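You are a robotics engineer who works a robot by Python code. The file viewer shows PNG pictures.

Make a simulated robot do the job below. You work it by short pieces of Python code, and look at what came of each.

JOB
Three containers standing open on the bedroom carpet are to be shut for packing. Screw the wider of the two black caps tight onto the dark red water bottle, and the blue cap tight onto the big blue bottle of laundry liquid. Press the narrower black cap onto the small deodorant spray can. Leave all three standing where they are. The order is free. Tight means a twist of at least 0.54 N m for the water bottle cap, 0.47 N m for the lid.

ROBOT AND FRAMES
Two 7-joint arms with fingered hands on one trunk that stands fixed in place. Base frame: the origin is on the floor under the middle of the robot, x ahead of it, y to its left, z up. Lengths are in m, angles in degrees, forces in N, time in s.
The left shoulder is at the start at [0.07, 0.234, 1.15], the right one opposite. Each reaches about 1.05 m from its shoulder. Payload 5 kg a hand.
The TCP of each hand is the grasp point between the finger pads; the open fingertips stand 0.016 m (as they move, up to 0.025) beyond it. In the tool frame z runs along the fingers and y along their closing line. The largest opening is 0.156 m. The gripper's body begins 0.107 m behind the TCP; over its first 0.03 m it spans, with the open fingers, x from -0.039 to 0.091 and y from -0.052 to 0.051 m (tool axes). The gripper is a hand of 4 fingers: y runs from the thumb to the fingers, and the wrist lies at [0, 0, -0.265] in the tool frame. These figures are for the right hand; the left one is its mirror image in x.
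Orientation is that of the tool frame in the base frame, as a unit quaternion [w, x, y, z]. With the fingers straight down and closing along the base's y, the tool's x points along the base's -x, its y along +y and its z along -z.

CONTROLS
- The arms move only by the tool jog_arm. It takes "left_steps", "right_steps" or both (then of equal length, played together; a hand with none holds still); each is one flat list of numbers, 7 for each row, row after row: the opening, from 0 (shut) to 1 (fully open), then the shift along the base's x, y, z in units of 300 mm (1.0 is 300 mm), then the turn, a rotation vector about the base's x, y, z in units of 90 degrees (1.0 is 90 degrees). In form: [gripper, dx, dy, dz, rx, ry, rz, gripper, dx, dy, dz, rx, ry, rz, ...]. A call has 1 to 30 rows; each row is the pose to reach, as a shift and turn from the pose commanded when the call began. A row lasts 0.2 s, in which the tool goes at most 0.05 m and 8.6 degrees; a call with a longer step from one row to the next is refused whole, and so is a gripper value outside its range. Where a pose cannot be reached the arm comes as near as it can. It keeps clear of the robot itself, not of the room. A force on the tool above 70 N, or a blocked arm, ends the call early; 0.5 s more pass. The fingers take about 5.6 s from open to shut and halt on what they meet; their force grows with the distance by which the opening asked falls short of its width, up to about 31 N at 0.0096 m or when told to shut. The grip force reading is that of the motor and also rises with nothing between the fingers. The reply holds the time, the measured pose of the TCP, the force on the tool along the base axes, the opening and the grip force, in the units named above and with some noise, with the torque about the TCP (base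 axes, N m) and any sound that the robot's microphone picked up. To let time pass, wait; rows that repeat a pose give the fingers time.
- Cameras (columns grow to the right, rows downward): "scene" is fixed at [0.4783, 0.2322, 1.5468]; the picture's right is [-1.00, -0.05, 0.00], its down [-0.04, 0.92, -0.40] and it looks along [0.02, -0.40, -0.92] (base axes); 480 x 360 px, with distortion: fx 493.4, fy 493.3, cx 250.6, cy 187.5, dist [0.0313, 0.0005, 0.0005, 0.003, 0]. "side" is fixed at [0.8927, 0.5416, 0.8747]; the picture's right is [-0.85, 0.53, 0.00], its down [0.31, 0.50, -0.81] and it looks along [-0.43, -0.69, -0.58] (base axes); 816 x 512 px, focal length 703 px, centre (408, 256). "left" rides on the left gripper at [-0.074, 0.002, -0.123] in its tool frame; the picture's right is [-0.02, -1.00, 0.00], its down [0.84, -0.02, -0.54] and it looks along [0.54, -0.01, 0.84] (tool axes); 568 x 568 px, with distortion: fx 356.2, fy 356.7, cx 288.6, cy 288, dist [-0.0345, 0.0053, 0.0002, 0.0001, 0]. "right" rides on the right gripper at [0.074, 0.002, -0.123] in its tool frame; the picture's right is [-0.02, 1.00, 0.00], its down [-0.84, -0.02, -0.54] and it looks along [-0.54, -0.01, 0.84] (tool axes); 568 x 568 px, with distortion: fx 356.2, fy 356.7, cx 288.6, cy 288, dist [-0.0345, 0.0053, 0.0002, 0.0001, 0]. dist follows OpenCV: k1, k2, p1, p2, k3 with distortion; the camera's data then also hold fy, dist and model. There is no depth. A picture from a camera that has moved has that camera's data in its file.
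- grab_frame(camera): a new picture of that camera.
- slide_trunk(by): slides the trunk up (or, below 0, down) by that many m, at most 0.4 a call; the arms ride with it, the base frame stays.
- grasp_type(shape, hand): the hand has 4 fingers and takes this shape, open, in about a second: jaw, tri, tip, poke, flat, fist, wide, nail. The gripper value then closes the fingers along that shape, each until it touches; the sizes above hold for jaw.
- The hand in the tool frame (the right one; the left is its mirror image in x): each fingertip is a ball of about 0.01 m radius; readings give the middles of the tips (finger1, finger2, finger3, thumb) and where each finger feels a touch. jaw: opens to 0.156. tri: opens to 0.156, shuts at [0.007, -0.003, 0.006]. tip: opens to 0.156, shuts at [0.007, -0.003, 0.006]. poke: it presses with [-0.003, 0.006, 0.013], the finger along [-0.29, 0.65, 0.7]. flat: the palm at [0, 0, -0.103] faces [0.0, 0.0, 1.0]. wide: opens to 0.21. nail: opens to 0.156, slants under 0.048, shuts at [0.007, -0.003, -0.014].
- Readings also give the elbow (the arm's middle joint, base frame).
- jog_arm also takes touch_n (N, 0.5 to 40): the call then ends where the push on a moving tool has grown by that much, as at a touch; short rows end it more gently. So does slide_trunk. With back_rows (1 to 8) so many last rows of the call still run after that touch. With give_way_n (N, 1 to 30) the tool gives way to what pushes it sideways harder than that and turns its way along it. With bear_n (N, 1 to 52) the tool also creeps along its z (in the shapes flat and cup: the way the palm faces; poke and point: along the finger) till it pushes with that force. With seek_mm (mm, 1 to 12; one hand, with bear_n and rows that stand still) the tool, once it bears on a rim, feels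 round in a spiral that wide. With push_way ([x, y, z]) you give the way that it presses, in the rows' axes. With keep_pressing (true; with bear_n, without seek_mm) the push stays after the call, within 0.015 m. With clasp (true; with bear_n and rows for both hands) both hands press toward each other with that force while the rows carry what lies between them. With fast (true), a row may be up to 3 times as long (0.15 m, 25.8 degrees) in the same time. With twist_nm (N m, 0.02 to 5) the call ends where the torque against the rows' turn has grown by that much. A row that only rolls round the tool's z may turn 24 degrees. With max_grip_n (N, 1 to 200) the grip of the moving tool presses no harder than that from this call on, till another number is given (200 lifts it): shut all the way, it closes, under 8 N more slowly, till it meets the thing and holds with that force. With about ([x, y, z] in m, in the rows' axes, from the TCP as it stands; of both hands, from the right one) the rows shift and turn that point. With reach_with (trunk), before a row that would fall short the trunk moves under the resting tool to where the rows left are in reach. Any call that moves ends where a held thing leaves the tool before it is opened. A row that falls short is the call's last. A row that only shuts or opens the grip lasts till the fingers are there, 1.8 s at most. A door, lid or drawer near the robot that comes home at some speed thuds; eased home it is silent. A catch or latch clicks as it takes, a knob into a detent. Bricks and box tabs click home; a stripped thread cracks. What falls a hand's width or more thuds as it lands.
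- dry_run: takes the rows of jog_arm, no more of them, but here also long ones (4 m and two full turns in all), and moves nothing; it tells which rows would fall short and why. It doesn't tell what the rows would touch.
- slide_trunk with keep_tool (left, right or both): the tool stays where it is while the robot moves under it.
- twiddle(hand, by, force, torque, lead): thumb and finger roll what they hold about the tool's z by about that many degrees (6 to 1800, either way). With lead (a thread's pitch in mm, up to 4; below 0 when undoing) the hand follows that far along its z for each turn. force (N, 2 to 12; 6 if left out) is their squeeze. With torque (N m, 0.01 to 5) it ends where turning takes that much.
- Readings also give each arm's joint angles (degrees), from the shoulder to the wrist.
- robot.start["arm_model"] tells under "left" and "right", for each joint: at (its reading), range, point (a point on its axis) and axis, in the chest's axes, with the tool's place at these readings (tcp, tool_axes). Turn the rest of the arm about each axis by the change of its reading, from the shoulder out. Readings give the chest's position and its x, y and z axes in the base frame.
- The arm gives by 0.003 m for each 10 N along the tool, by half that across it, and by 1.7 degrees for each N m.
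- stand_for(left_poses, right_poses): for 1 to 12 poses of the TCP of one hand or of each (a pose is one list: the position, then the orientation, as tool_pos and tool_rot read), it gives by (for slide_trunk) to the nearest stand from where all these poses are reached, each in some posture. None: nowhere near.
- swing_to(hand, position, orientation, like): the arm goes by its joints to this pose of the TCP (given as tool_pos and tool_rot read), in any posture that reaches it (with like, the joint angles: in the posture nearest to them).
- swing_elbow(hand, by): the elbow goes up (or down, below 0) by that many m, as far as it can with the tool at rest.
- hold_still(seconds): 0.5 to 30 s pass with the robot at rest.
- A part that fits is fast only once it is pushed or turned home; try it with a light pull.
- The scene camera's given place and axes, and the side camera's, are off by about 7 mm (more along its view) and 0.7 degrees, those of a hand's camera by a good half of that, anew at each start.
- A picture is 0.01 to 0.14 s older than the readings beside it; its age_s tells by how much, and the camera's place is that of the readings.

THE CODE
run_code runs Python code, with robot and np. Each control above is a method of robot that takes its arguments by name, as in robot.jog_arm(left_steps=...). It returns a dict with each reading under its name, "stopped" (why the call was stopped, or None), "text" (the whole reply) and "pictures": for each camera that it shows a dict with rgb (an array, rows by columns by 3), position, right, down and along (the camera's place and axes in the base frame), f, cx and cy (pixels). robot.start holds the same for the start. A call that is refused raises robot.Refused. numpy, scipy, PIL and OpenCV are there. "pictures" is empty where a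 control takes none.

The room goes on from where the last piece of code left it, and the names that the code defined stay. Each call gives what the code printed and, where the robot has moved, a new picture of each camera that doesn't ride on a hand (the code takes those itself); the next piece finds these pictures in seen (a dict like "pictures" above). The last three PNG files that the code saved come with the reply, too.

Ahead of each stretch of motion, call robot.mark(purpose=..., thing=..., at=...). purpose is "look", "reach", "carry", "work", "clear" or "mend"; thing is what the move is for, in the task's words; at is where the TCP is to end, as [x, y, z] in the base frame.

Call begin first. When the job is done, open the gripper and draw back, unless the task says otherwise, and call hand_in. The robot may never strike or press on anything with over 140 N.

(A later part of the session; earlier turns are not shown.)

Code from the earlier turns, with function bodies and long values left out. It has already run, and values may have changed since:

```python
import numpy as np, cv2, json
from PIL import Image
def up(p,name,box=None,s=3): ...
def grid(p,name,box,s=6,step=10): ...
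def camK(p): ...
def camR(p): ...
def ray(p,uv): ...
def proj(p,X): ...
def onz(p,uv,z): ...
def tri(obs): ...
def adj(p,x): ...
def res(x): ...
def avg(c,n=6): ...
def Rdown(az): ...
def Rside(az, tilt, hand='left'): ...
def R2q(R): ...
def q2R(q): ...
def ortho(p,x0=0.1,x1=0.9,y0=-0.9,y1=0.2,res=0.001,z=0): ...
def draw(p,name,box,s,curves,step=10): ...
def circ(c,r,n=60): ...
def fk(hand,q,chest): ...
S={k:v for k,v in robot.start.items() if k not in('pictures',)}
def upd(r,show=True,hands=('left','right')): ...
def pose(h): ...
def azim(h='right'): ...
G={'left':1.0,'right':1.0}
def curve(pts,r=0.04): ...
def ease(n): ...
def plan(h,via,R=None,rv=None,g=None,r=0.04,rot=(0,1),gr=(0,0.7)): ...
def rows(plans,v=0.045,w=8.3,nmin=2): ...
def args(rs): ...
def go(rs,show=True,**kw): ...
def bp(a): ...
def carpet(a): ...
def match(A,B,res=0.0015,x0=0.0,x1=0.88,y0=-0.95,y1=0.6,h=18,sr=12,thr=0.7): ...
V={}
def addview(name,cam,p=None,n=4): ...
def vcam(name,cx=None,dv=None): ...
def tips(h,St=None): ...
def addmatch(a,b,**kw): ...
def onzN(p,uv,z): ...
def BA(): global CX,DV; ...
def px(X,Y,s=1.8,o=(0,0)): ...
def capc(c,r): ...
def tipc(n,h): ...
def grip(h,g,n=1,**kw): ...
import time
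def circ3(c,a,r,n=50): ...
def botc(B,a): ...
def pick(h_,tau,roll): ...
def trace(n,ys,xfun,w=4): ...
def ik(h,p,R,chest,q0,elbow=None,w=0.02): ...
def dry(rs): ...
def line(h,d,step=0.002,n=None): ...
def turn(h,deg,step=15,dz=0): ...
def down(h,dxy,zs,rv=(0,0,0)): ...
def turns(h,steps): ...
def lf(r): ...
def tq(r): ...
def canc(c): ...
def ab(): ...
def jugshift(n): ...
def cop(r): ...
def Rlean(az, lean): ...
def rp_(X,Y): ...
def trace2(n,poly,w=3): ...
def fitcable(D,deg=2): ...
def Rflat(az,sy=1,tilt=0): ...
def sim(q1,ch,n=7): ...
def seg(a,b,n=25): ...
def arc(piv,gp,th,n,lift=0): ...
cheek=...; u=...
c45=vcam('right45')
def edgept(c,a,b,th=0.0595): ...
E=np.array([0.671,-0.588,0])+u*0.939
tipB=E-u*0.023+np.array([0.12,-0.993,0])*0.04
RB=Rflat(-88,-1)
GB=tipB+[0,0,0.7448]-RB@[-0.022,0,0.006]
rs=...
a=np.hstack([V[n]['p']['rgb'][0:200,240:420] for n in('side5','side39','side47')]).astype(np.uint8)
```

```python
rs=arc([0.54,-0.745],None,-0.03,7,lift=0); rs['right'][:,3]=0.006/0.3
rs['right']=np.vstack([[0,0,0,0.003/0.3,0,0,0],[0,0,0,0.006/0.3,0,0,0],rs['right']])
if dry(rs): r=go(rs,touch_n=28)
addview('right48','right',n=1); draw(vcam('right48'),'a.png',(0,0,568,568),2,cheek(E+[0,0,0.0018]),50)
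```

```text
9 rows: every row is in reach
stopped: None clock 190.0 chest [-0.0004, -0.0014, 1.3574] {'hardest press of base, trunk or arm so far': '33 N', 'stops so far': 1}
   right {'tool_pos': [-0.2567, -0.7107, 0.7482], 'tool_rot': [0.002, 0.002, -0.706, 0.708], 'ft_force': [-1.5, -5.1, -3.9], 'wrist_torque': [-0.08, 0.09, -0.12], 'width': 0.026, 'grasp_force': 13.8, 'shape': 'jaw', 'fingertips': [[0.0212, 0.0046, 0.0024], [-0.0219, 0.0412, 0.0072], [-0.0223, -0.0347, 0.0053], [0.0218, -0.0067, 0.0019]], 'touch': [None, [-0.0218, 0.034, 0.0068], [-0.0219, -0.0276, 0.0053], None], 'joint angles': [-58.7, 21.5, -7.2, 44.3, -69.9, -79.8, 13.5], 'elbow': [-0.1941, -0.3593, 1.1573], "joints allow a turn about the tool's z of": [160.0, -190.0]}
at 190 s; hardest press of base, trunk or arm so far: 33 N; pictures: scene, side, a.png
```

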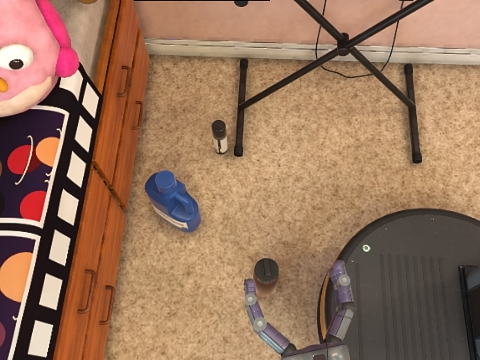

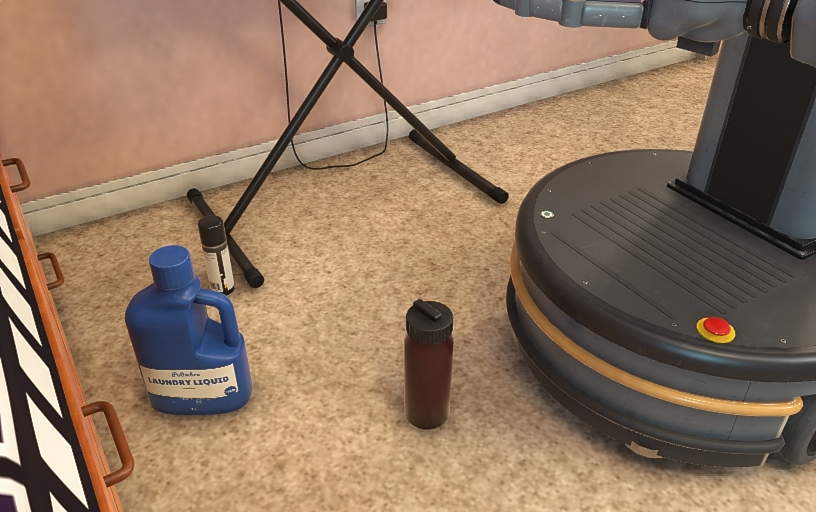

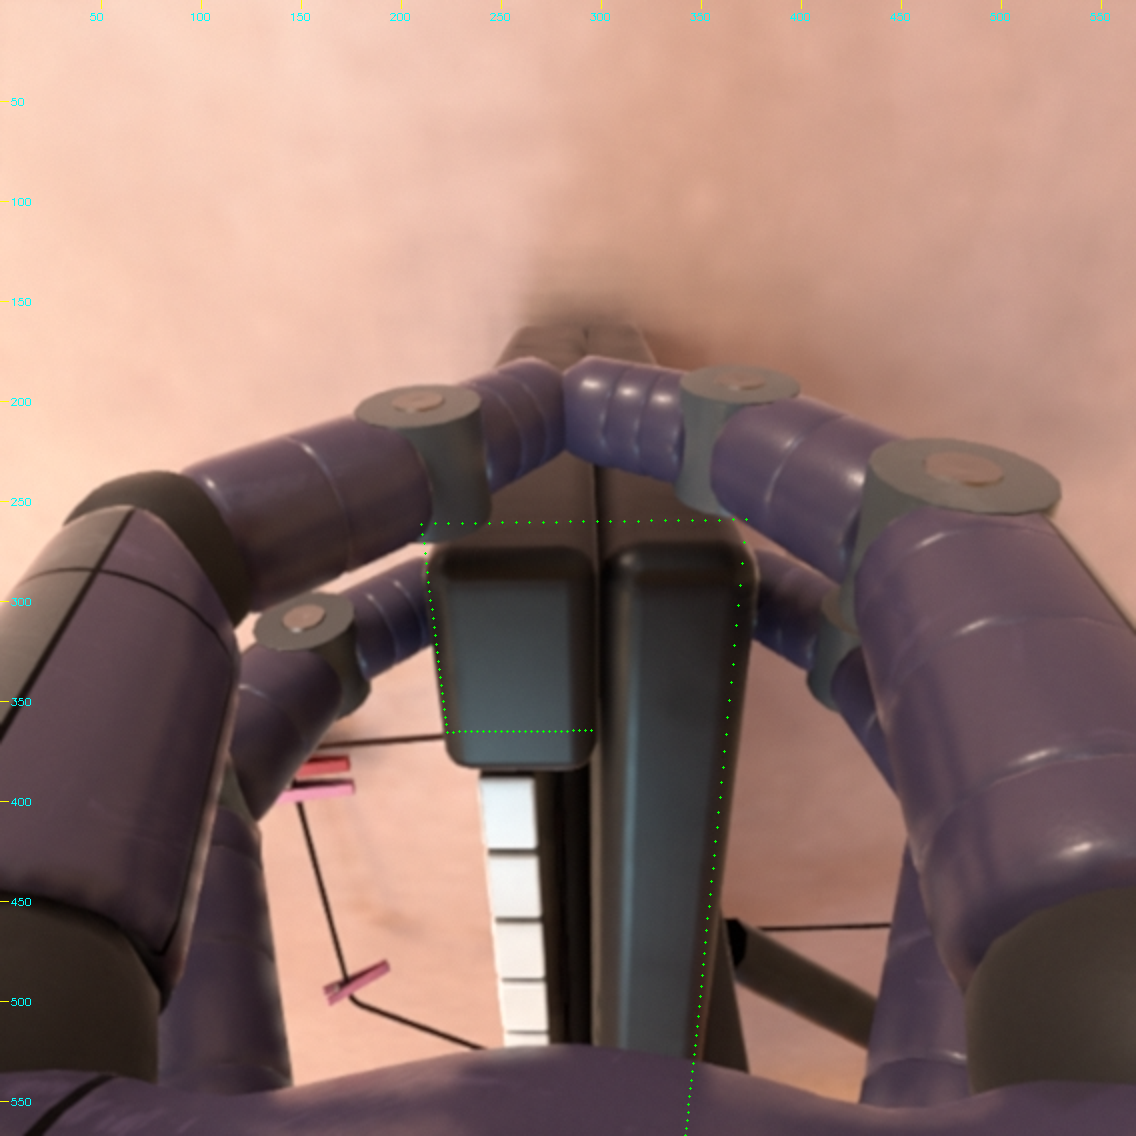

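```python
print(edgept(vcam('right46'),px(390,600,2),px(743,596,2)),edgept(vcam('right48'),px(425,578,2),px(757,572,2)))
rs=arc([0.54,-0.745],None,-0.052,9,lift=0); rs['right'][:,3]=0.004/0.3
if dry(rs): r=go(rs,touch_n=28)
addview('right49','right',n=1); draw(vcam('right49'),'a.png',(0,0,568,568),2,[],50); print(tips('right'))
```

```text
[-0.2553 -0.7039  0.7446] [-0.2553 -0.6921  0.7437]
9 rows: every row is in reach
stopped: None clock 194.9 chest [-0.0002, -0.0018, 1.3573] {'hardest press of base, trunk or arm so far': '33 N', 'stops so far': 1}
   right {'tool_pos': [-0.2534, -0.6678, 0.7496], 'tool_rot': [0.02, -0.017, -0.706, 0.707], 'ft_force': [1.7, -3.9, -7.2], 'wrist_torque': [0.13, 0.23, -0.05], 'width': 0.0274, 'grasp_force': 16.5, 'shape': 'jaw', 'fingertips': [[0.0212, 0.0046, 0.0024], [-0.0218, 0.0434, 0.0074], [-0.022, -0.0307, 0.0053], [0.0218, -0.0067, 0.0019]], 'touch': [None, [-0.0211, 0.0372, 0.0071], [-0.0215, -0.0252, 0.005], None], 'joint angles': [-61.8, 18.5, -6.3, 52.6, -68.5, -83.3, 8.5], 'elbow': [-0.2081, -0.3412, 1.1696], "joints allow a turn about the tool's z of": [160.0, -180.0]}
[[-0.2747 -0.6691  0.7451]
 [-0.2322 -0.6764  0.7061]
 [-0.2316 -0.6742  0.7802]
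 [-0.2752 -0.6685  0.7564]]
at 195 s; hardest press of base, trunk or arm so far: 33 N; pictures: scene, side, a.png
```

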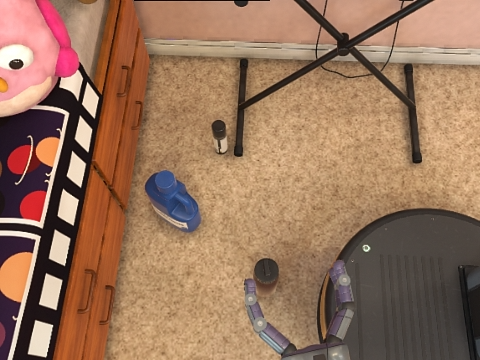

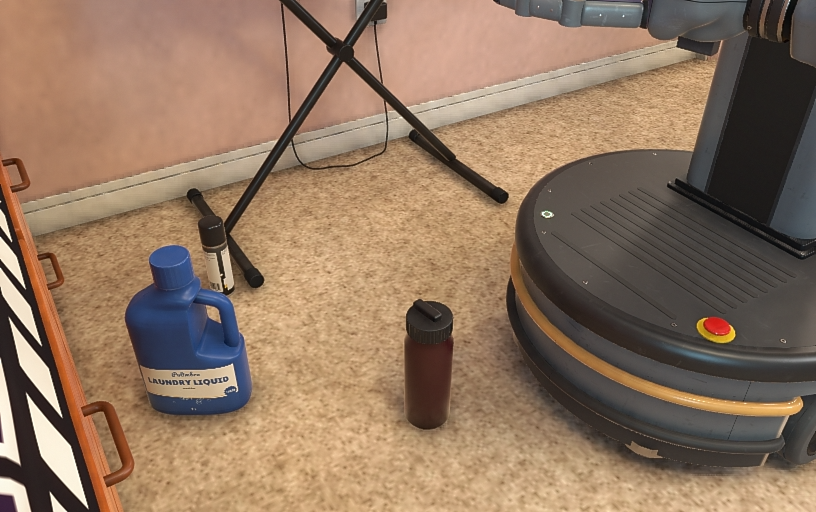

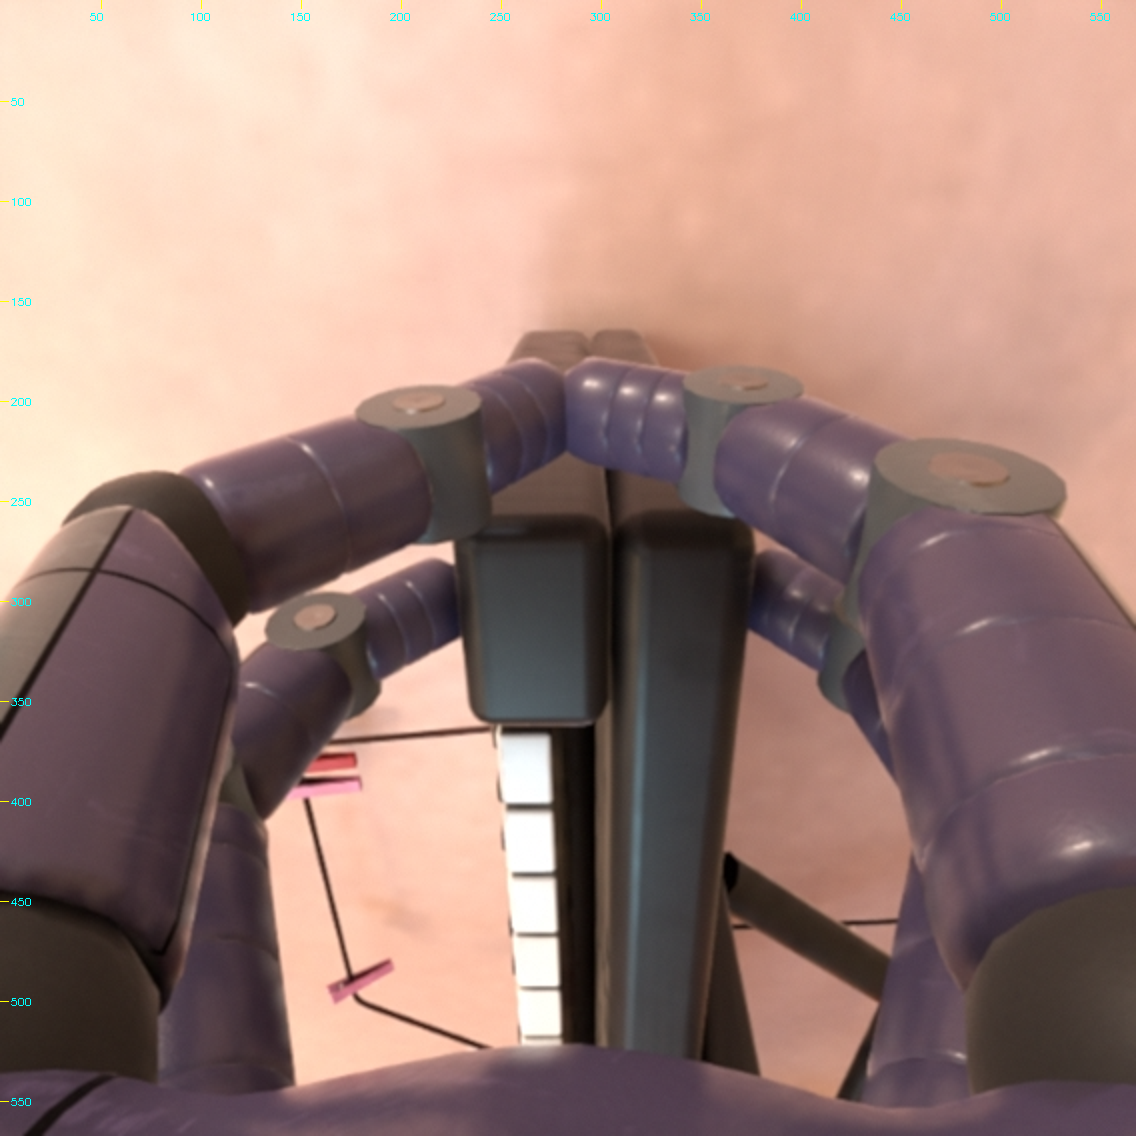

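```python
print(edgept(vcam('right49'),px(455,543,2),px(754,538,2)))
r=go({'right':np.array([[0,0,0,-0.004/0.3,0,0,0],[0,0,0,-0.008/0.3,0,0,0],[0.58,0,0,-0.008/0.3,0,0,0],[0.58,0,0,-0.008/0.3,0,0,0]])})
t=tips('right'); print(t)
if t[2,2]>0.788 and t[1,2]<0.699:
    rs=rows({'right':plan('right',[[-0.2535,-0.724,0.7435]],R=Rflat(-88,-1))},v=0.02)
    if dry(rs): r=go(rs); print(tips('right'))
addview('right50','right',n=1); draw(vcam('right50'),'a.png',(0,0,568,568),2,[],50)
```

```text
[-0.2507 -0.664   0.7434]
stopped: None clock 199.7 chest [0.0, -0.0004, 1.3571] {'hardest press of base, trunk or arm so far': '33 N', 'stops so far': 1}
   right {'tool_pos': [-0.2534, -0.666, 0.7452], 'tool_rot': [0.018, -0.018, -0.705, 0.709], 'ft_force': [0.4, 0.2, -0.9], 'mean force': [-0.03, -0.24, -0.21], 'wrist_torque': [0.01, -0.01, -0.01], 'width': 0.0907, 'grasp_force': 0.0, 'shape': 'jaw', 'fingertips': [[0.0213, 0.0551, 0.0063], [-0.0224, 0.0553, 0.0049], [-0.0226, -0.0547, 0.006], [0.0218, -0.0549, 0.0052]], 'joint angles': [-60.1, 18.2, -6.8, 50.2, -68.8, -83.2, 9.6], 'elbow': [-0.2023, -0.3407, 1.1604], "joints allow a turn about the tool's z of": [160.0, -180.0]}
[[-0.275  -0.6715  0.6901]
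 [-0.2313 -0.6723  0.6899]
 [-0.2311 -0.6728  0.7999]
 [-0.2754 -0.6698  0.8001]]
4 rows: every row is in reach
stopped: None clock 201.0 chest [0.0, -0.0004, 1.3571] {'hardest press of base, trunk or arm so far': '33 N', 'stops so far': 1}
   right {'tool_pos': [-0.2518, -0.7248, 0.7443], 'tool_rot': [0.013, -0.012, 0.709, -0.705], 'ft_force': [0.3, 0.6, -0.4], 'wrist_torque': [0.03, 0.01, -0.02], 'width': 0.091, 'grasp_force': 0.3, 'shape': 'jaw', 'fingertips': [[0.0225, 0.0552, 0.0066], [-0.0224, 0.0553, 0.0049], [-0.0226, -0.0547, 0.006], [0.0218, -0.0549, 0.0052]], 'joint angles': [-57.0, 22.8, -8.6, 40.8, -70.8, -78.6, 16.2], 'elbow': [-0.1846, -0.3666, 1.153], "joints allow a turn about the tool's z of": [150.0, -190.0]}
[[-0.274  -0.7319  0.689 ]
 [-0.2292 -0.7286  0.689 ]
 [-0.2291 -0.7303  0.799 ]
 [-0.2735 -0.7311  0.7991]]
at 201 s; hardest press of base, trunk or arm so far: 33 N; pictures: scene, side, a.png
```

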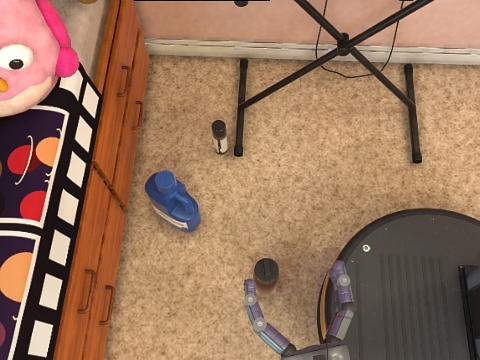

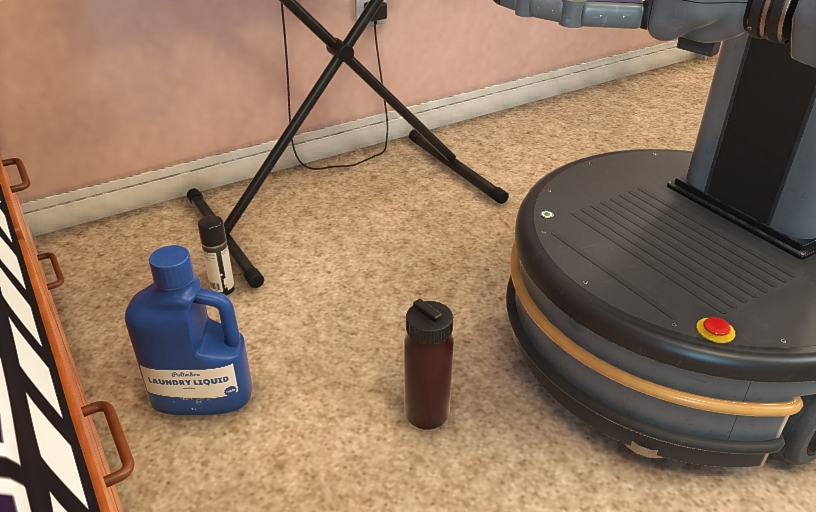

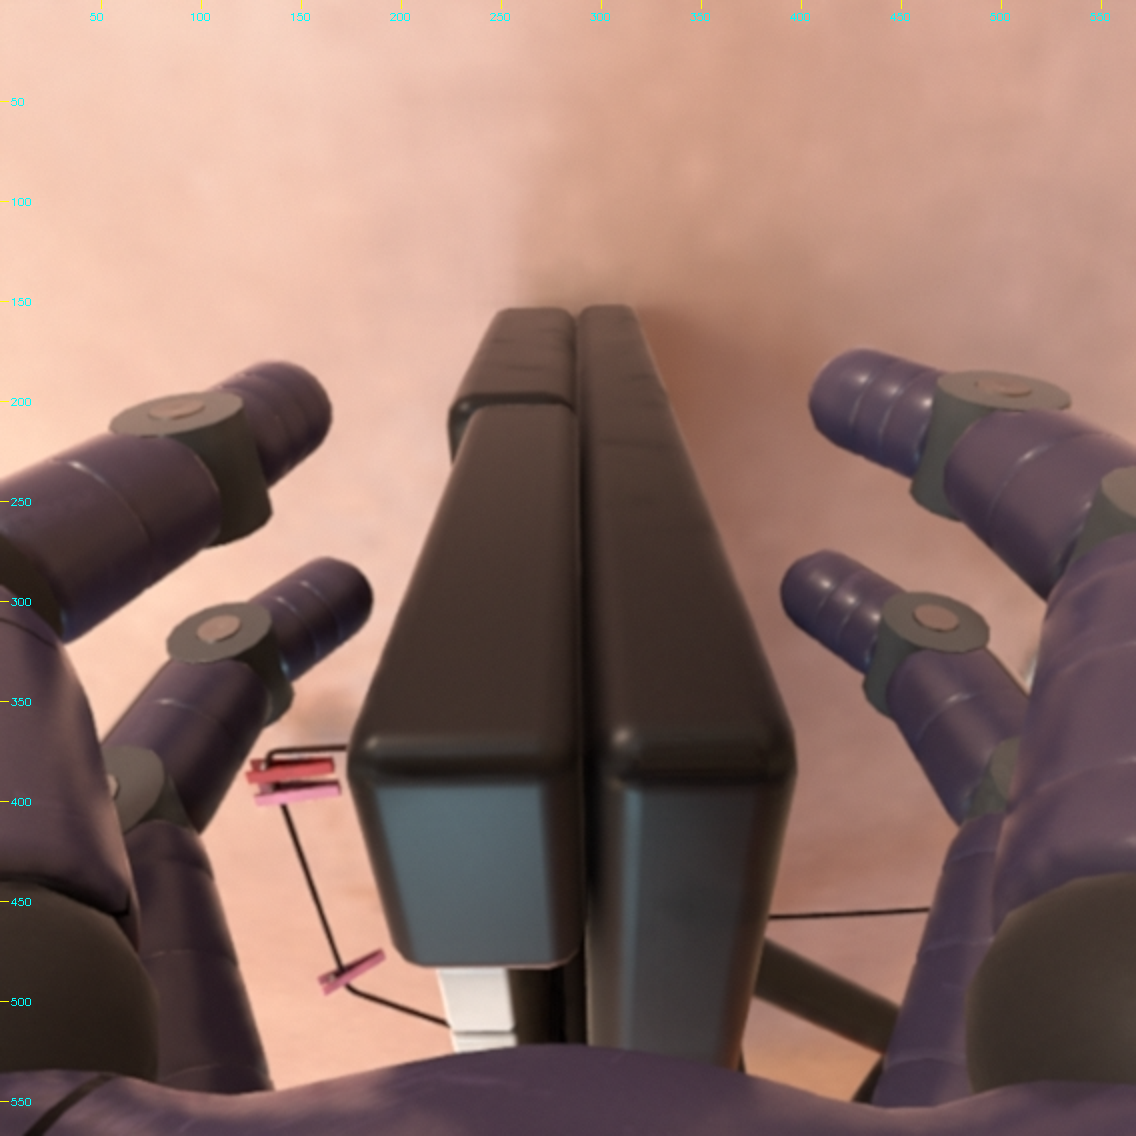

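```python
print(edgept(vcam('right50'),px(349,760,2),px(797,755,2)))
r=grip('right',0.0,n=2)
if S.get('right_touch') and S['right_touch'][1] and S['right_touch'][2]:
    rs=arc([0.54,-0.745],None,-0.094,12,lift=0); rs['right'][:,3]=0.011/0.3; rs['right'][:,6]*=0.7; rs['right'][:,1]*=0.5
    rs['right']=np.vstack([[0,0,0,0.005/0.3,0,0,0],[0,0,0,0.010/0.3,0,0,0],rs['right']])
    if dry(rs): r=go(rs,touch_n=28)
addview('right51','right',n=1); draw(vcam('right51'),'a.png',(0,0,568,568),2,[],50); print(tips('right'))
addview('side51','side',n=2)
a=np.hstack([V[n]['p']['rgb'][0:200,240:420] for n in('side5','side39','side51')]).astype(np.uint8); Image.fromarray(a).resize((1620,600),Image.BICUBIC).save('b.png')
```

```text
[-0.2517 -0.6645  0.7441]
stopped: None clock 206.3 chest [0.0, -0.0004, 1.3571] {'hardest press of base, trunk or arm so far': '33 N', 'stops so far': 1}
   right {'tool_pos': [-0.2521, -0.7249, 0.7445], 'tool_rot': [0.013, -0.012, 0.709, -0.705], 'ft_force': [0.6, -0.6, -0.2], 'mean force': [0.03, -0.11, 0.21], 'wrist_torque': [0.03, -0.01, 0.0], 'width': 0.0201, 'grasp_force': 3.1, 'shape': 'jaw', 'fingertips': [[0.0222, 0.0075, 0.0066], [-0.0214, 0.0389, 0.0058], [-0.0218, -0.0383, 0.006], [0.0223, -0.0092, 0.0057]], 'touch': [None, [-0.0222, 0.0309, 0.0062], [-0.0218, -0.0308, 0.0066], None], 'joint angles': [-57.1, 22.8, -8.5, 40.9, -70.8, -78.6, 16.1], 'elbow': [-0.1846, -0.3666, 1.153], "joints allow a turn about the tool's z of": [150.0, -190.0]}
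14 rows: every row is in reach
stopped: None clock 210.5 chest [-0.0007, -0.0015, 1.3573] {'hardest press of base, trunk or arm so far': '33 N', 'stops so far': 1}
   right {'tool_pos': [-0.2518, -0.6519, 0.7536], 'tool_rot': [-0.011, 0.008, 0.707, -0.707], 'ft_force': [-1.9, -3.0, -6.7], 'wrist_torque': [-0.05, 0.18, -0.06], 'width': 0.021, 'grasp_force': 3.1, 'shape': 'jaw', 'fingertips': [[0.0222, 0.0075, 0.0066], [-0.0228, 0.0458, 0.0066], [-0.0217, -0.0321, 0.0053], [0.0223, -0.0092, 0.0057]], 'touch': [None, [-0.0217, 0.0392, 0.008], None, None], 'joint angles': [-62.7, 18.2, -7.6, 54.0, -69.3, -85.1, 8.7], 'elbow': [-0.2099, -0.3368, 1.1732], "joints allow a turn about the tool's z of": [160.0, -180.0]}
[[-0.2742 -0.6579  0.7462]
 [-0.2294 -0.6591  0.7077]
 [-0.2301 -0.6578  0.7856]
 [-0.2742 -0.657   0.7629]]
at 212 s; hardest press of base, trunk or arm so far: 33 N; pictures: scene, side, a.png, b.png
```

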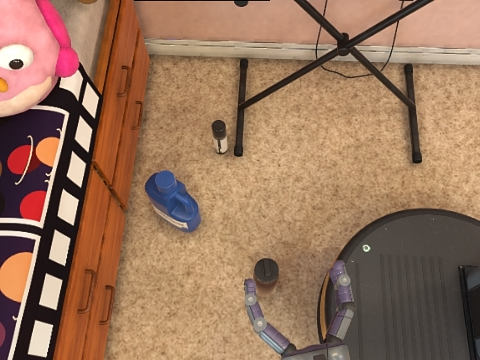

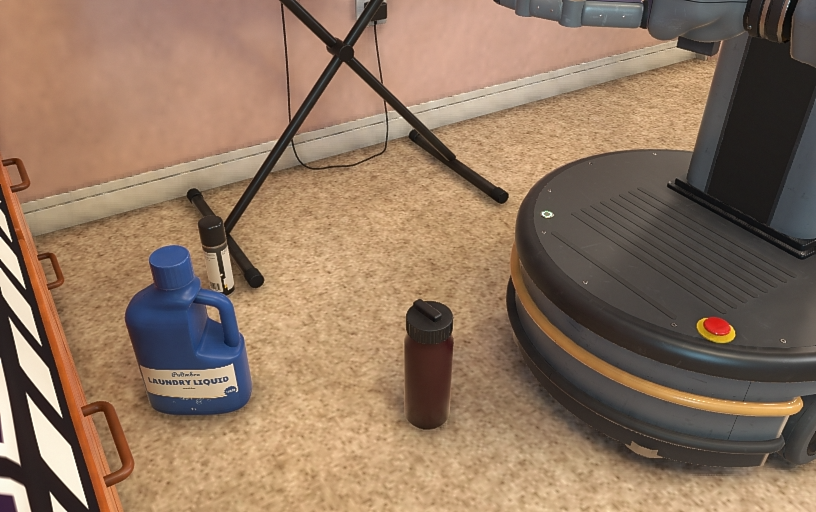

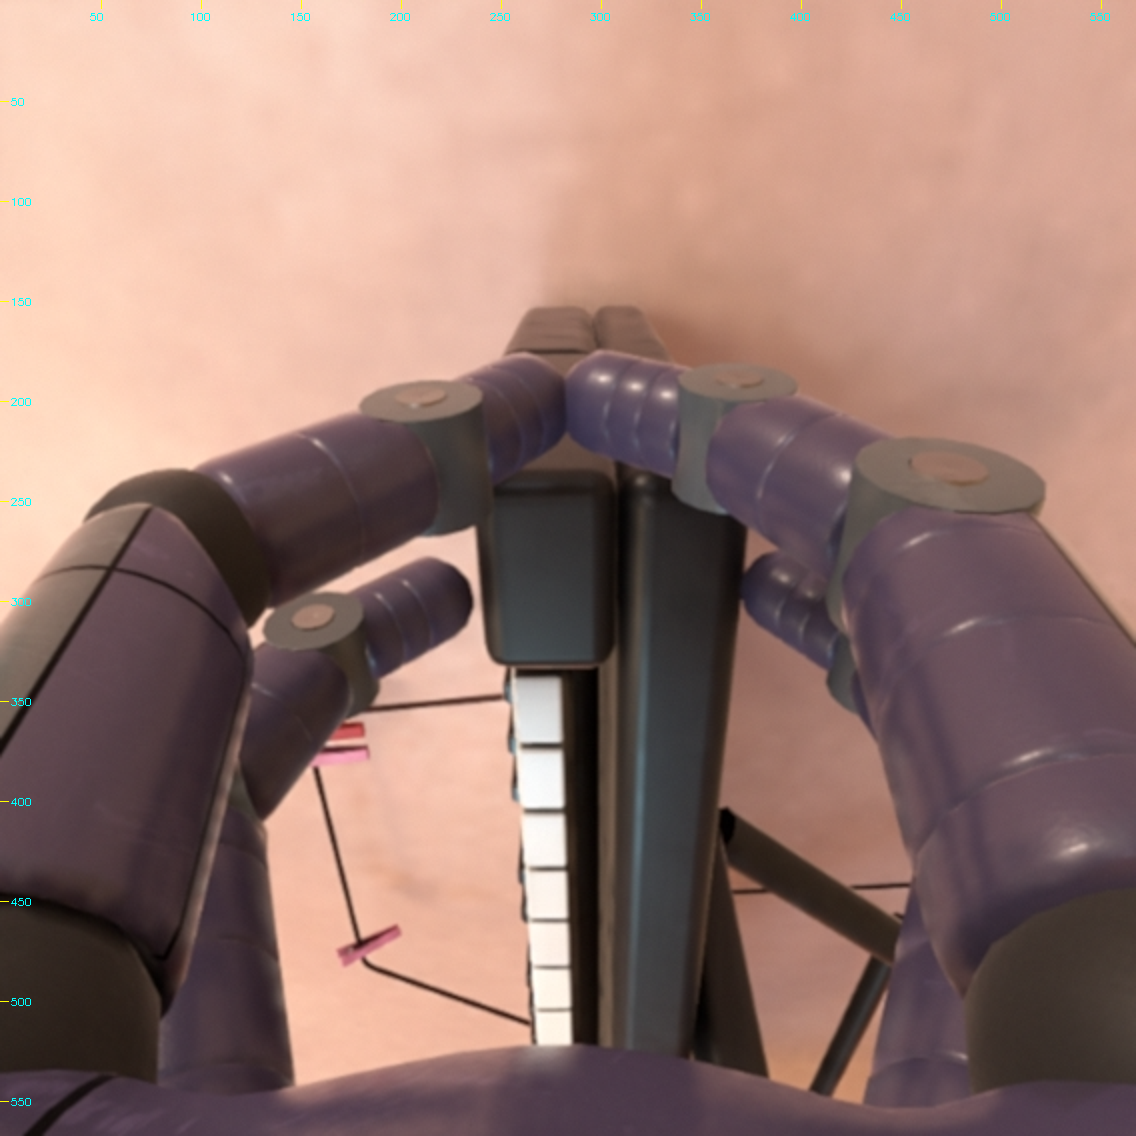

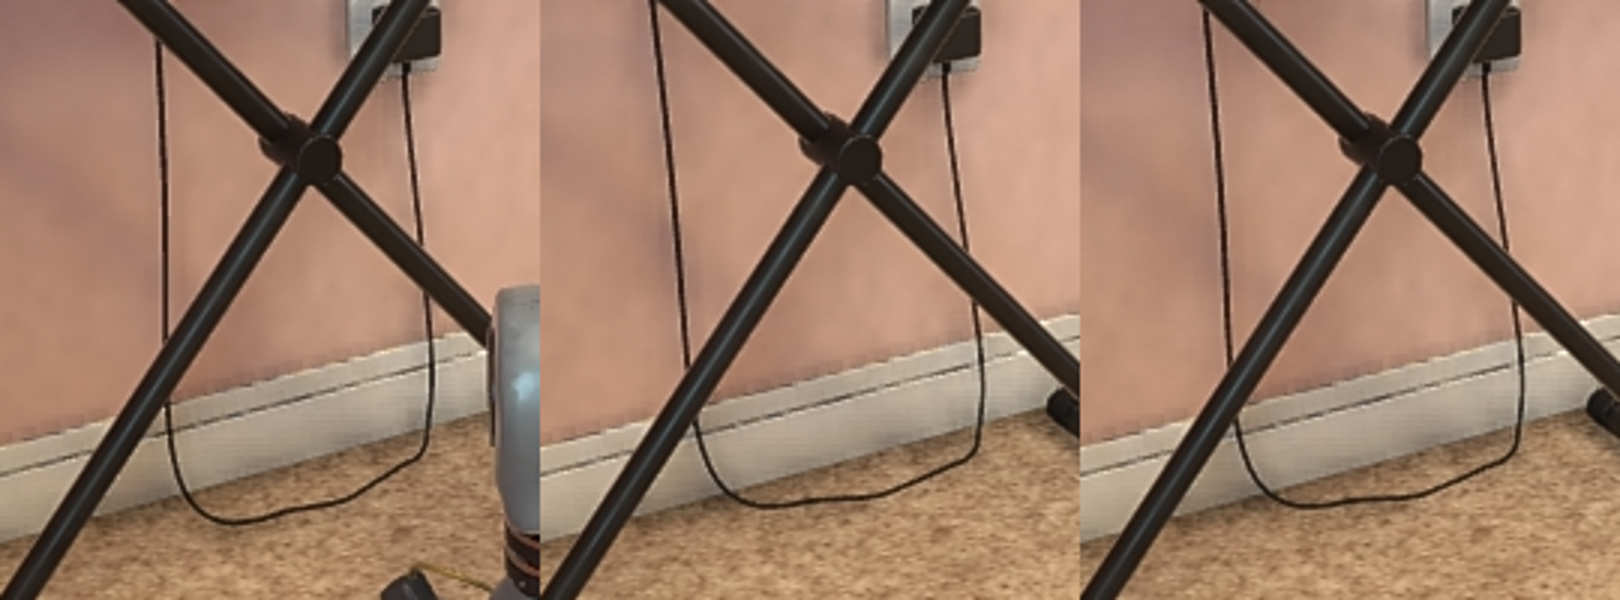

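```python
r=go({'right':np.array([[0.3,0,0.0,-0.009/0.3,0,0,0],[0.5,0,0.012/0.3,-0.0105/0.3,0,0,0],[0.6,0,0.03/0.3,-0.0105/0.3,0,0,0],[0.6,0,0.04/0.3,-0.0105/0.3,0,0,0]])},show=False)
print(r['stopped'],tips('right'))
if tips('right')[:,1].min()>-0.63:
    r=upd(robot.grasp_type(shape='tip',hand='right'),hands=('right',)); G['right']=1.0
addview('right52','right',n=2); draw(vcam('right52'),'a.png',(0,0,568,568),2,[],50); print(tips('right'))
```

```text
None [[-0.2724 -0.6132  0.6878]
 [-0.2289 -0.6146  0.6885]
 [-0.2276 -0.6145  0.8004]
 [-0.2724 -0.6131  0.7992]]
stopped: None clock 216.3 chest [-0.0003, -0.0004, 1.356] {'hardest press of base, trunk or arm so far': '33 N', 'stops so far': 1}
   right {'tool_pos': [-0.2498, -0.6077, 0.7439], 'tool_rot': [-0.009, 0.008, 0.708, -0.706], 'ft_force': [-0.5, -0.3, 0.3], 'wrist_torque': [0.0, 0.02, 0.0], 'width': 0.1501, 'grasp_force': 0.1, 'shape': 'tip', 'fingertips': [[0.0226, 0.0872, 0.0068], [-0.0218, 0.0871, 0.0055], [-0.0219, -0.0868, 0.0056], [0.0213, -0.0866, 0.0069]], 'joint angles': [-61.7, 15.3, -9.5, 53.8, -70.7, -88.1, 8.8], 'elbow': [-0.2127, -0.3193, 1.1681]}
[[-0.2727 -0.6137  0.6567]
 [-0.2283 -0.6135  0.6568]
 [-0.2279 -0.6141  0.8307]
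 [-0.2711 -0.6143  0.8305]]
at 216 s; hardest press of base, trunk or arm so far: 33 N; pictures: scene, side, a.png
```

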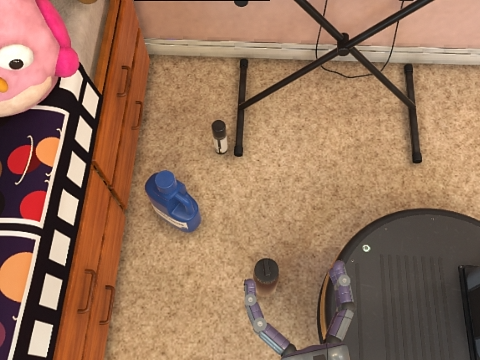

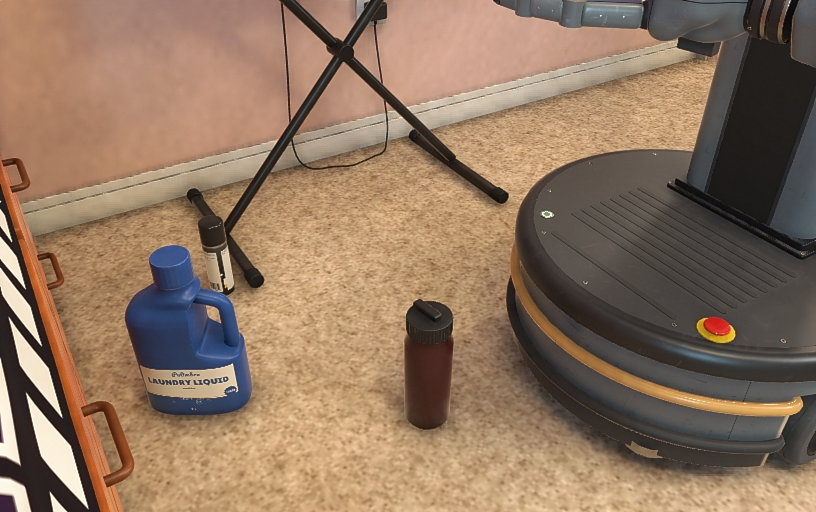

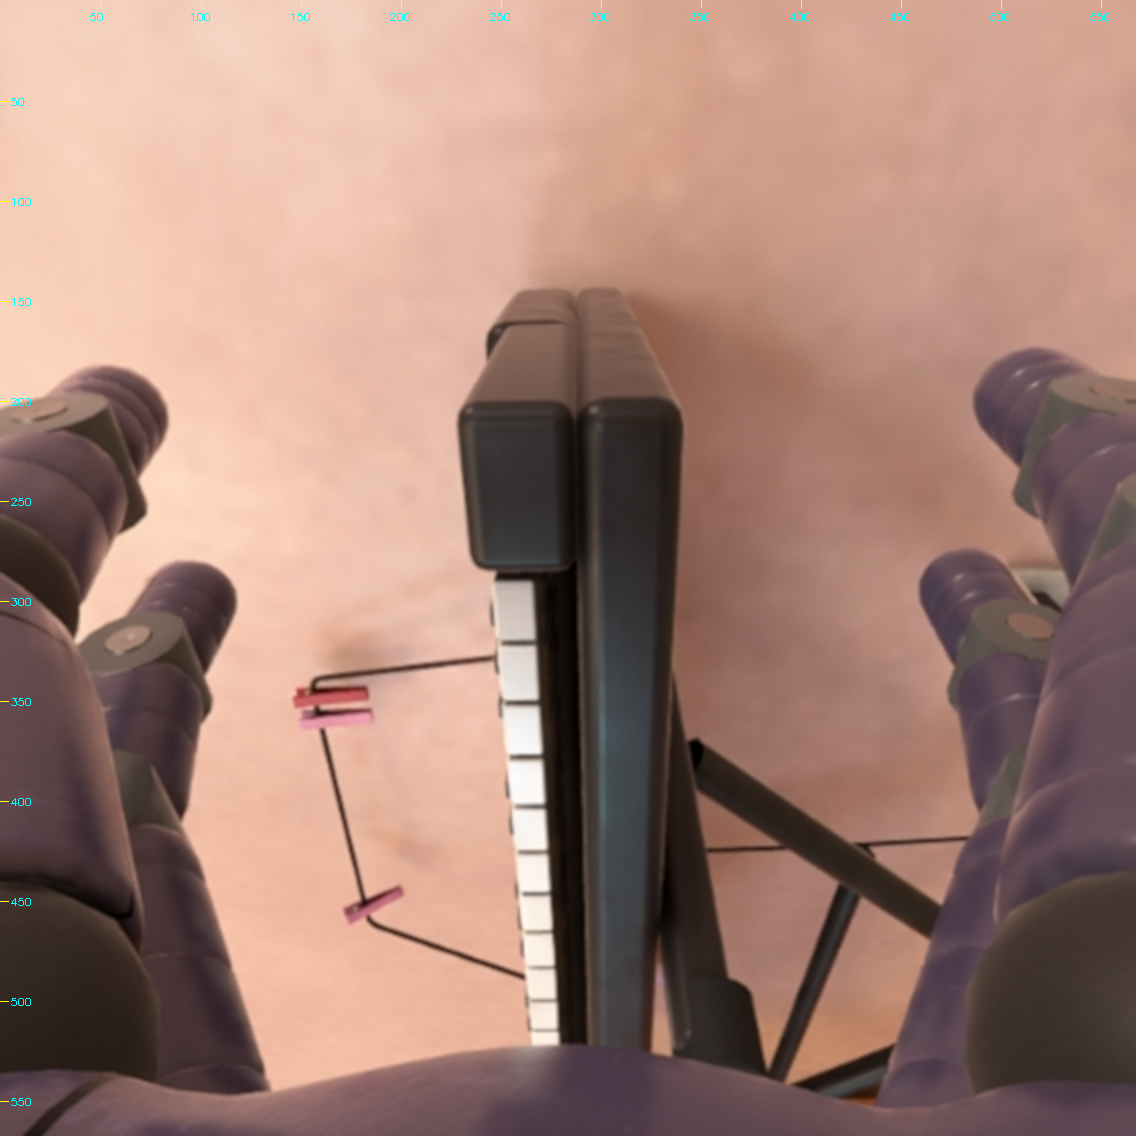

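```python
print(edgept(vcam('right52'),px(459,420,2),px(683,416,2)))
rs=rows({'right':plan('right',[[-0.223,-0.63,0.744]],R=Rflat(-88,-1),g=0.58,gr=(0,0.3))},v=0.02,nmin=10)
if dry(rs): r=go(rs); print(tips('right'))
addview('right53','right',n=2); draw(vcam('right53'),'a.png',(0,0,568,568),2,[],50)
```

```text
[-0.2503 -0.6638  0.744 ]
10 rows: every row is in reach
stopped: None clock 218.7 chest [-0.0003, -0.0006, 1.356] {'hardest press of base, trunk or arm so far': '33 N', 'stops so far': 1}
   right {'tool_pos': [-0.2234, -0.6327, 0.7436], 'tool_rot': [0.011, -0.011, 0.707, -0.707], 'ft_force': [0.5, -0.3, -0.5], 'wrist_torque': [0.01, -0.04, 0.0], 'width': 0.0912, 'grasp_force': 0.1, 'shape': 'tip', 'fingertips': [[0.0227, 0.055, 0.006], [-0.0219, 0.0549, 0.0073], [-0.0217, -0.0551, 0.0056], [0.0223, -0.0553, 0.0058]], 'joint angles': [-61.0, 18.0, -9.7, 53.8, -71.8, -87.2, 8.4], 'elbow': [-0.2094, -0.3345, 1.1679], "joints allow a turn about the tool's z of": [160.0, -180.0]}
[[-0.2459 -0.6394  0.6886]
 [-0.2013 -0.6393  0.6887]
 [-0.2015 -0.6376  0.7987]
 [-0.2455 -0.6392  0.7989]]
at 219 s; hardest press of base, trunk or arm so far: 33 N; pictures: scene, side, a.png
```

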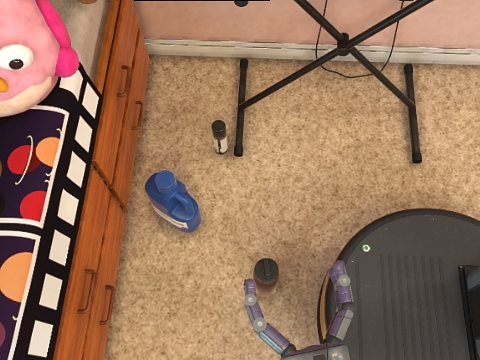

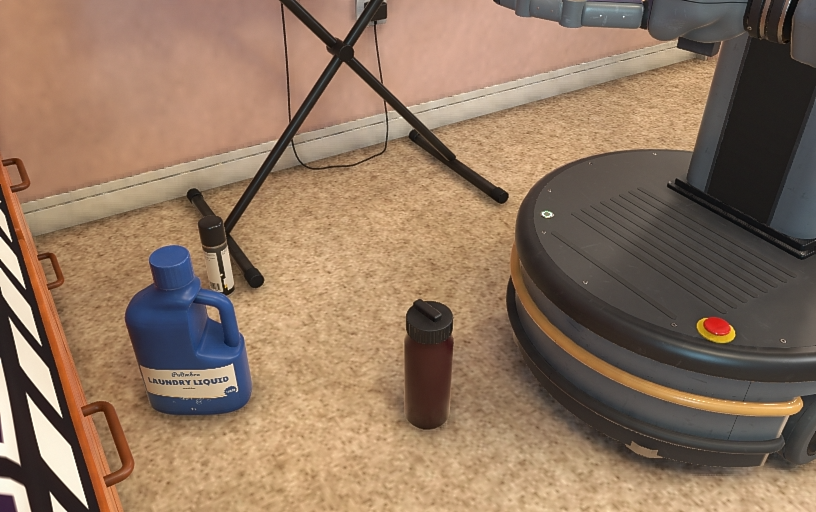

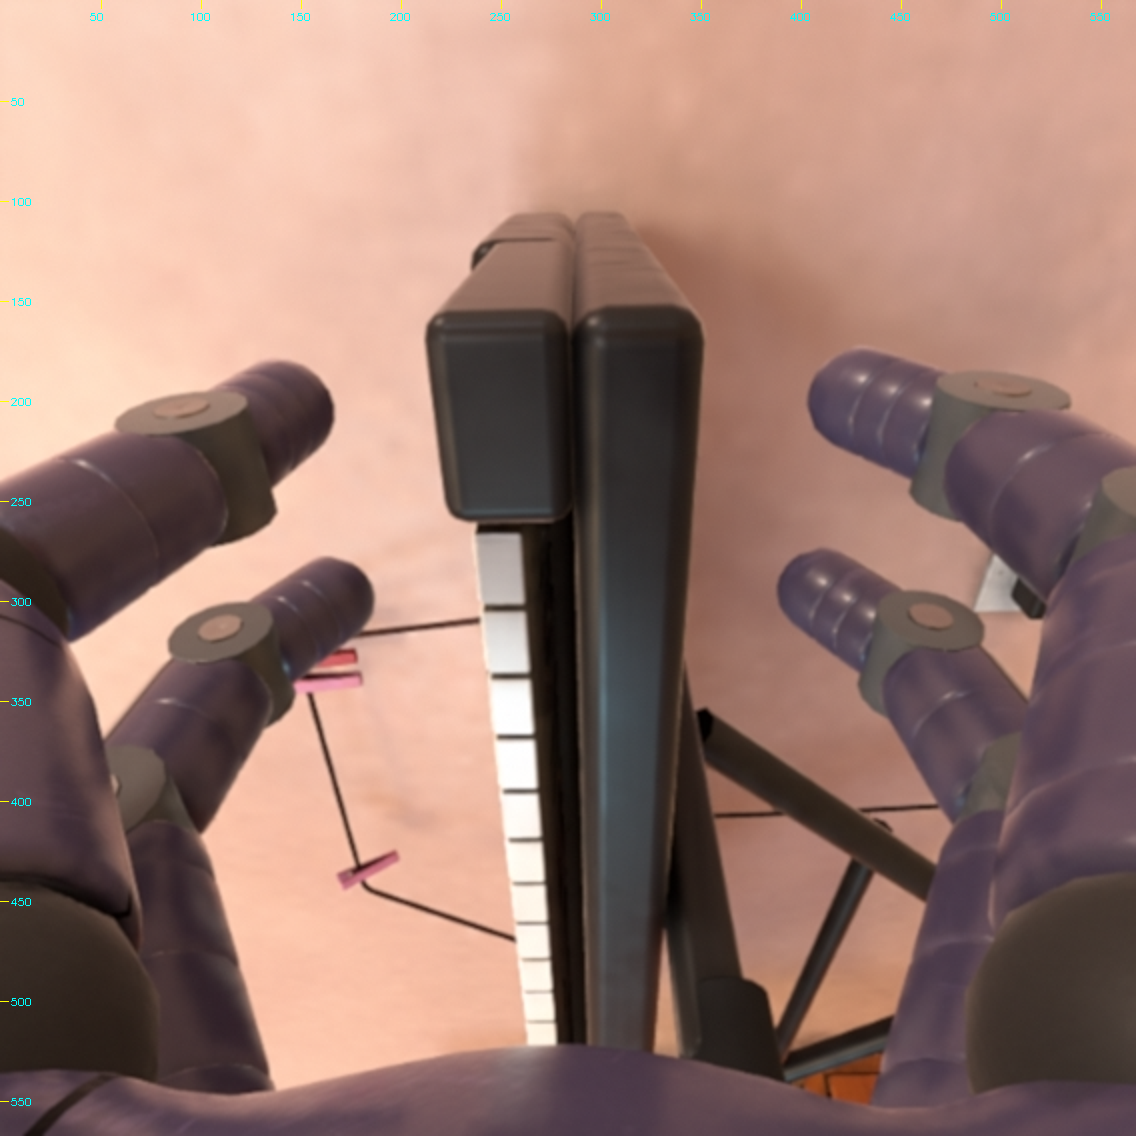

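```python
T,R=pose('right'); RC=Rflat(-88,1)
pl=plan('right',[[-0.235,-0.615,0.744],[-0.252,-0.625,0.744]],rv=-180*R[:,2],R=RC,g=0.6,r=0.01)
rs={'right':np.array([pl(s) for s in ease(14)])}
last=rs['right'][-1]; ex=[np.r_[last[0],(np.array(p)-T)/0.3,last[4:]] for p in([-0.251,-0.66,0.744],[-0.25,-0.70,0.744],[-0.25,-0.66,0.746],[-0.25,-0.635,0.746],[-0.25,-0.60,0.746],[-0.245,-0.56,0.746],[-0.23,-0.52,0.746])]
dry({'right':np.vstack([rs['right'],ex])})
```

```text
21 rows: every row is in reach
at 219 s; hardest press of base, trunk or arm so far: 33 N; pictures: scene, side
```

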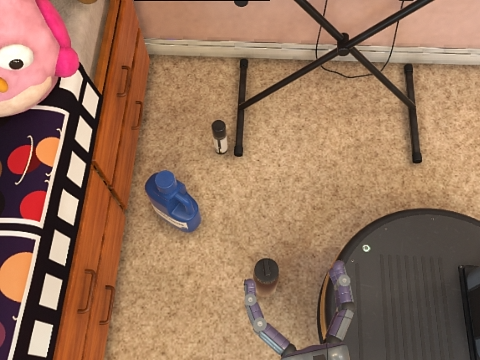

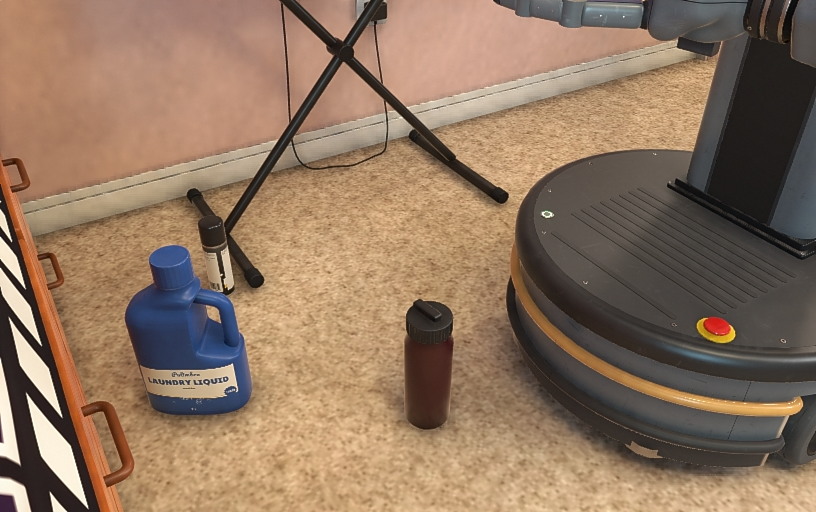

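```python
r=upd(robot.grasp_type(shape='jaw',hand='right'),show=False); G['right']=1.0
T,R=pose('right')
pl=plan('right',[[-0.226,-0.595,0.744],[-0.252,-0.595,0.744]],rv=-180*R[:,2],R=RC,g=0.6,r=0.005,rot=(0.58,1),gr=(0,0.3))
rs={'right':np.array([pl(s) for s in np.r_[0.25,0.55,0.58+0.42*ease(15)]])}
if dry(rs): r=go(rs,fast=True); print(tips('right'))
addview('right54','right',n=2); u=np.array([-0.9975,-0.07,0]); draw(vcam('right54'),'a.png',(0,0,568,568),2,cheek(np.array([-0.255,-0.660,0.001])),50)
```

```text
17 rows: every row is in reach
stopped: None clock 223.4 chest [-0.0003, -0.0006, 1.3561] {'hardest press of base, trunk or arm so far': '33 N', 'stops so far': 1}
   right {'tool_pos': [-0.2514, -0.5933, 0.7446], 'tool_rot': [0.709, 0.705, 0.013, 0.013], 'ft_force': [-0.4, -0.3, -0.5], 'wrist_torque': [-0.01, -0.03, 0.02], 'width': 0.094, 'grasp_force': 0.0, 'shape': 'jaw', 'fingertips': [[0.022, 0.0566, 0.0061], [-0.0222, 0.0553, 0.0059], [-0.0226, -0.0555, 0.006], [0.0219, -0.0575, 0.0075]], 'joint angles': [-60.0, 19.3, -20.5, 51.4, -64.3, -93.8, -167.2], 'elbow': [-0.2055, -0.3403, 1.1642], "joints allow a turn about the tool's z of": [340.0, 0.0]}
[[-0.2292 -0.5983  0.8012]
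 [-0.2734 -0.5997  0.7999]
 [-0.2738 -0.6004  0.6891]
 [-0.2292 -0.6003  0.6871]]
at 223 s; hardest press of base, trunk or arm so far: 33 N; pictures: scene, side, a.png
```

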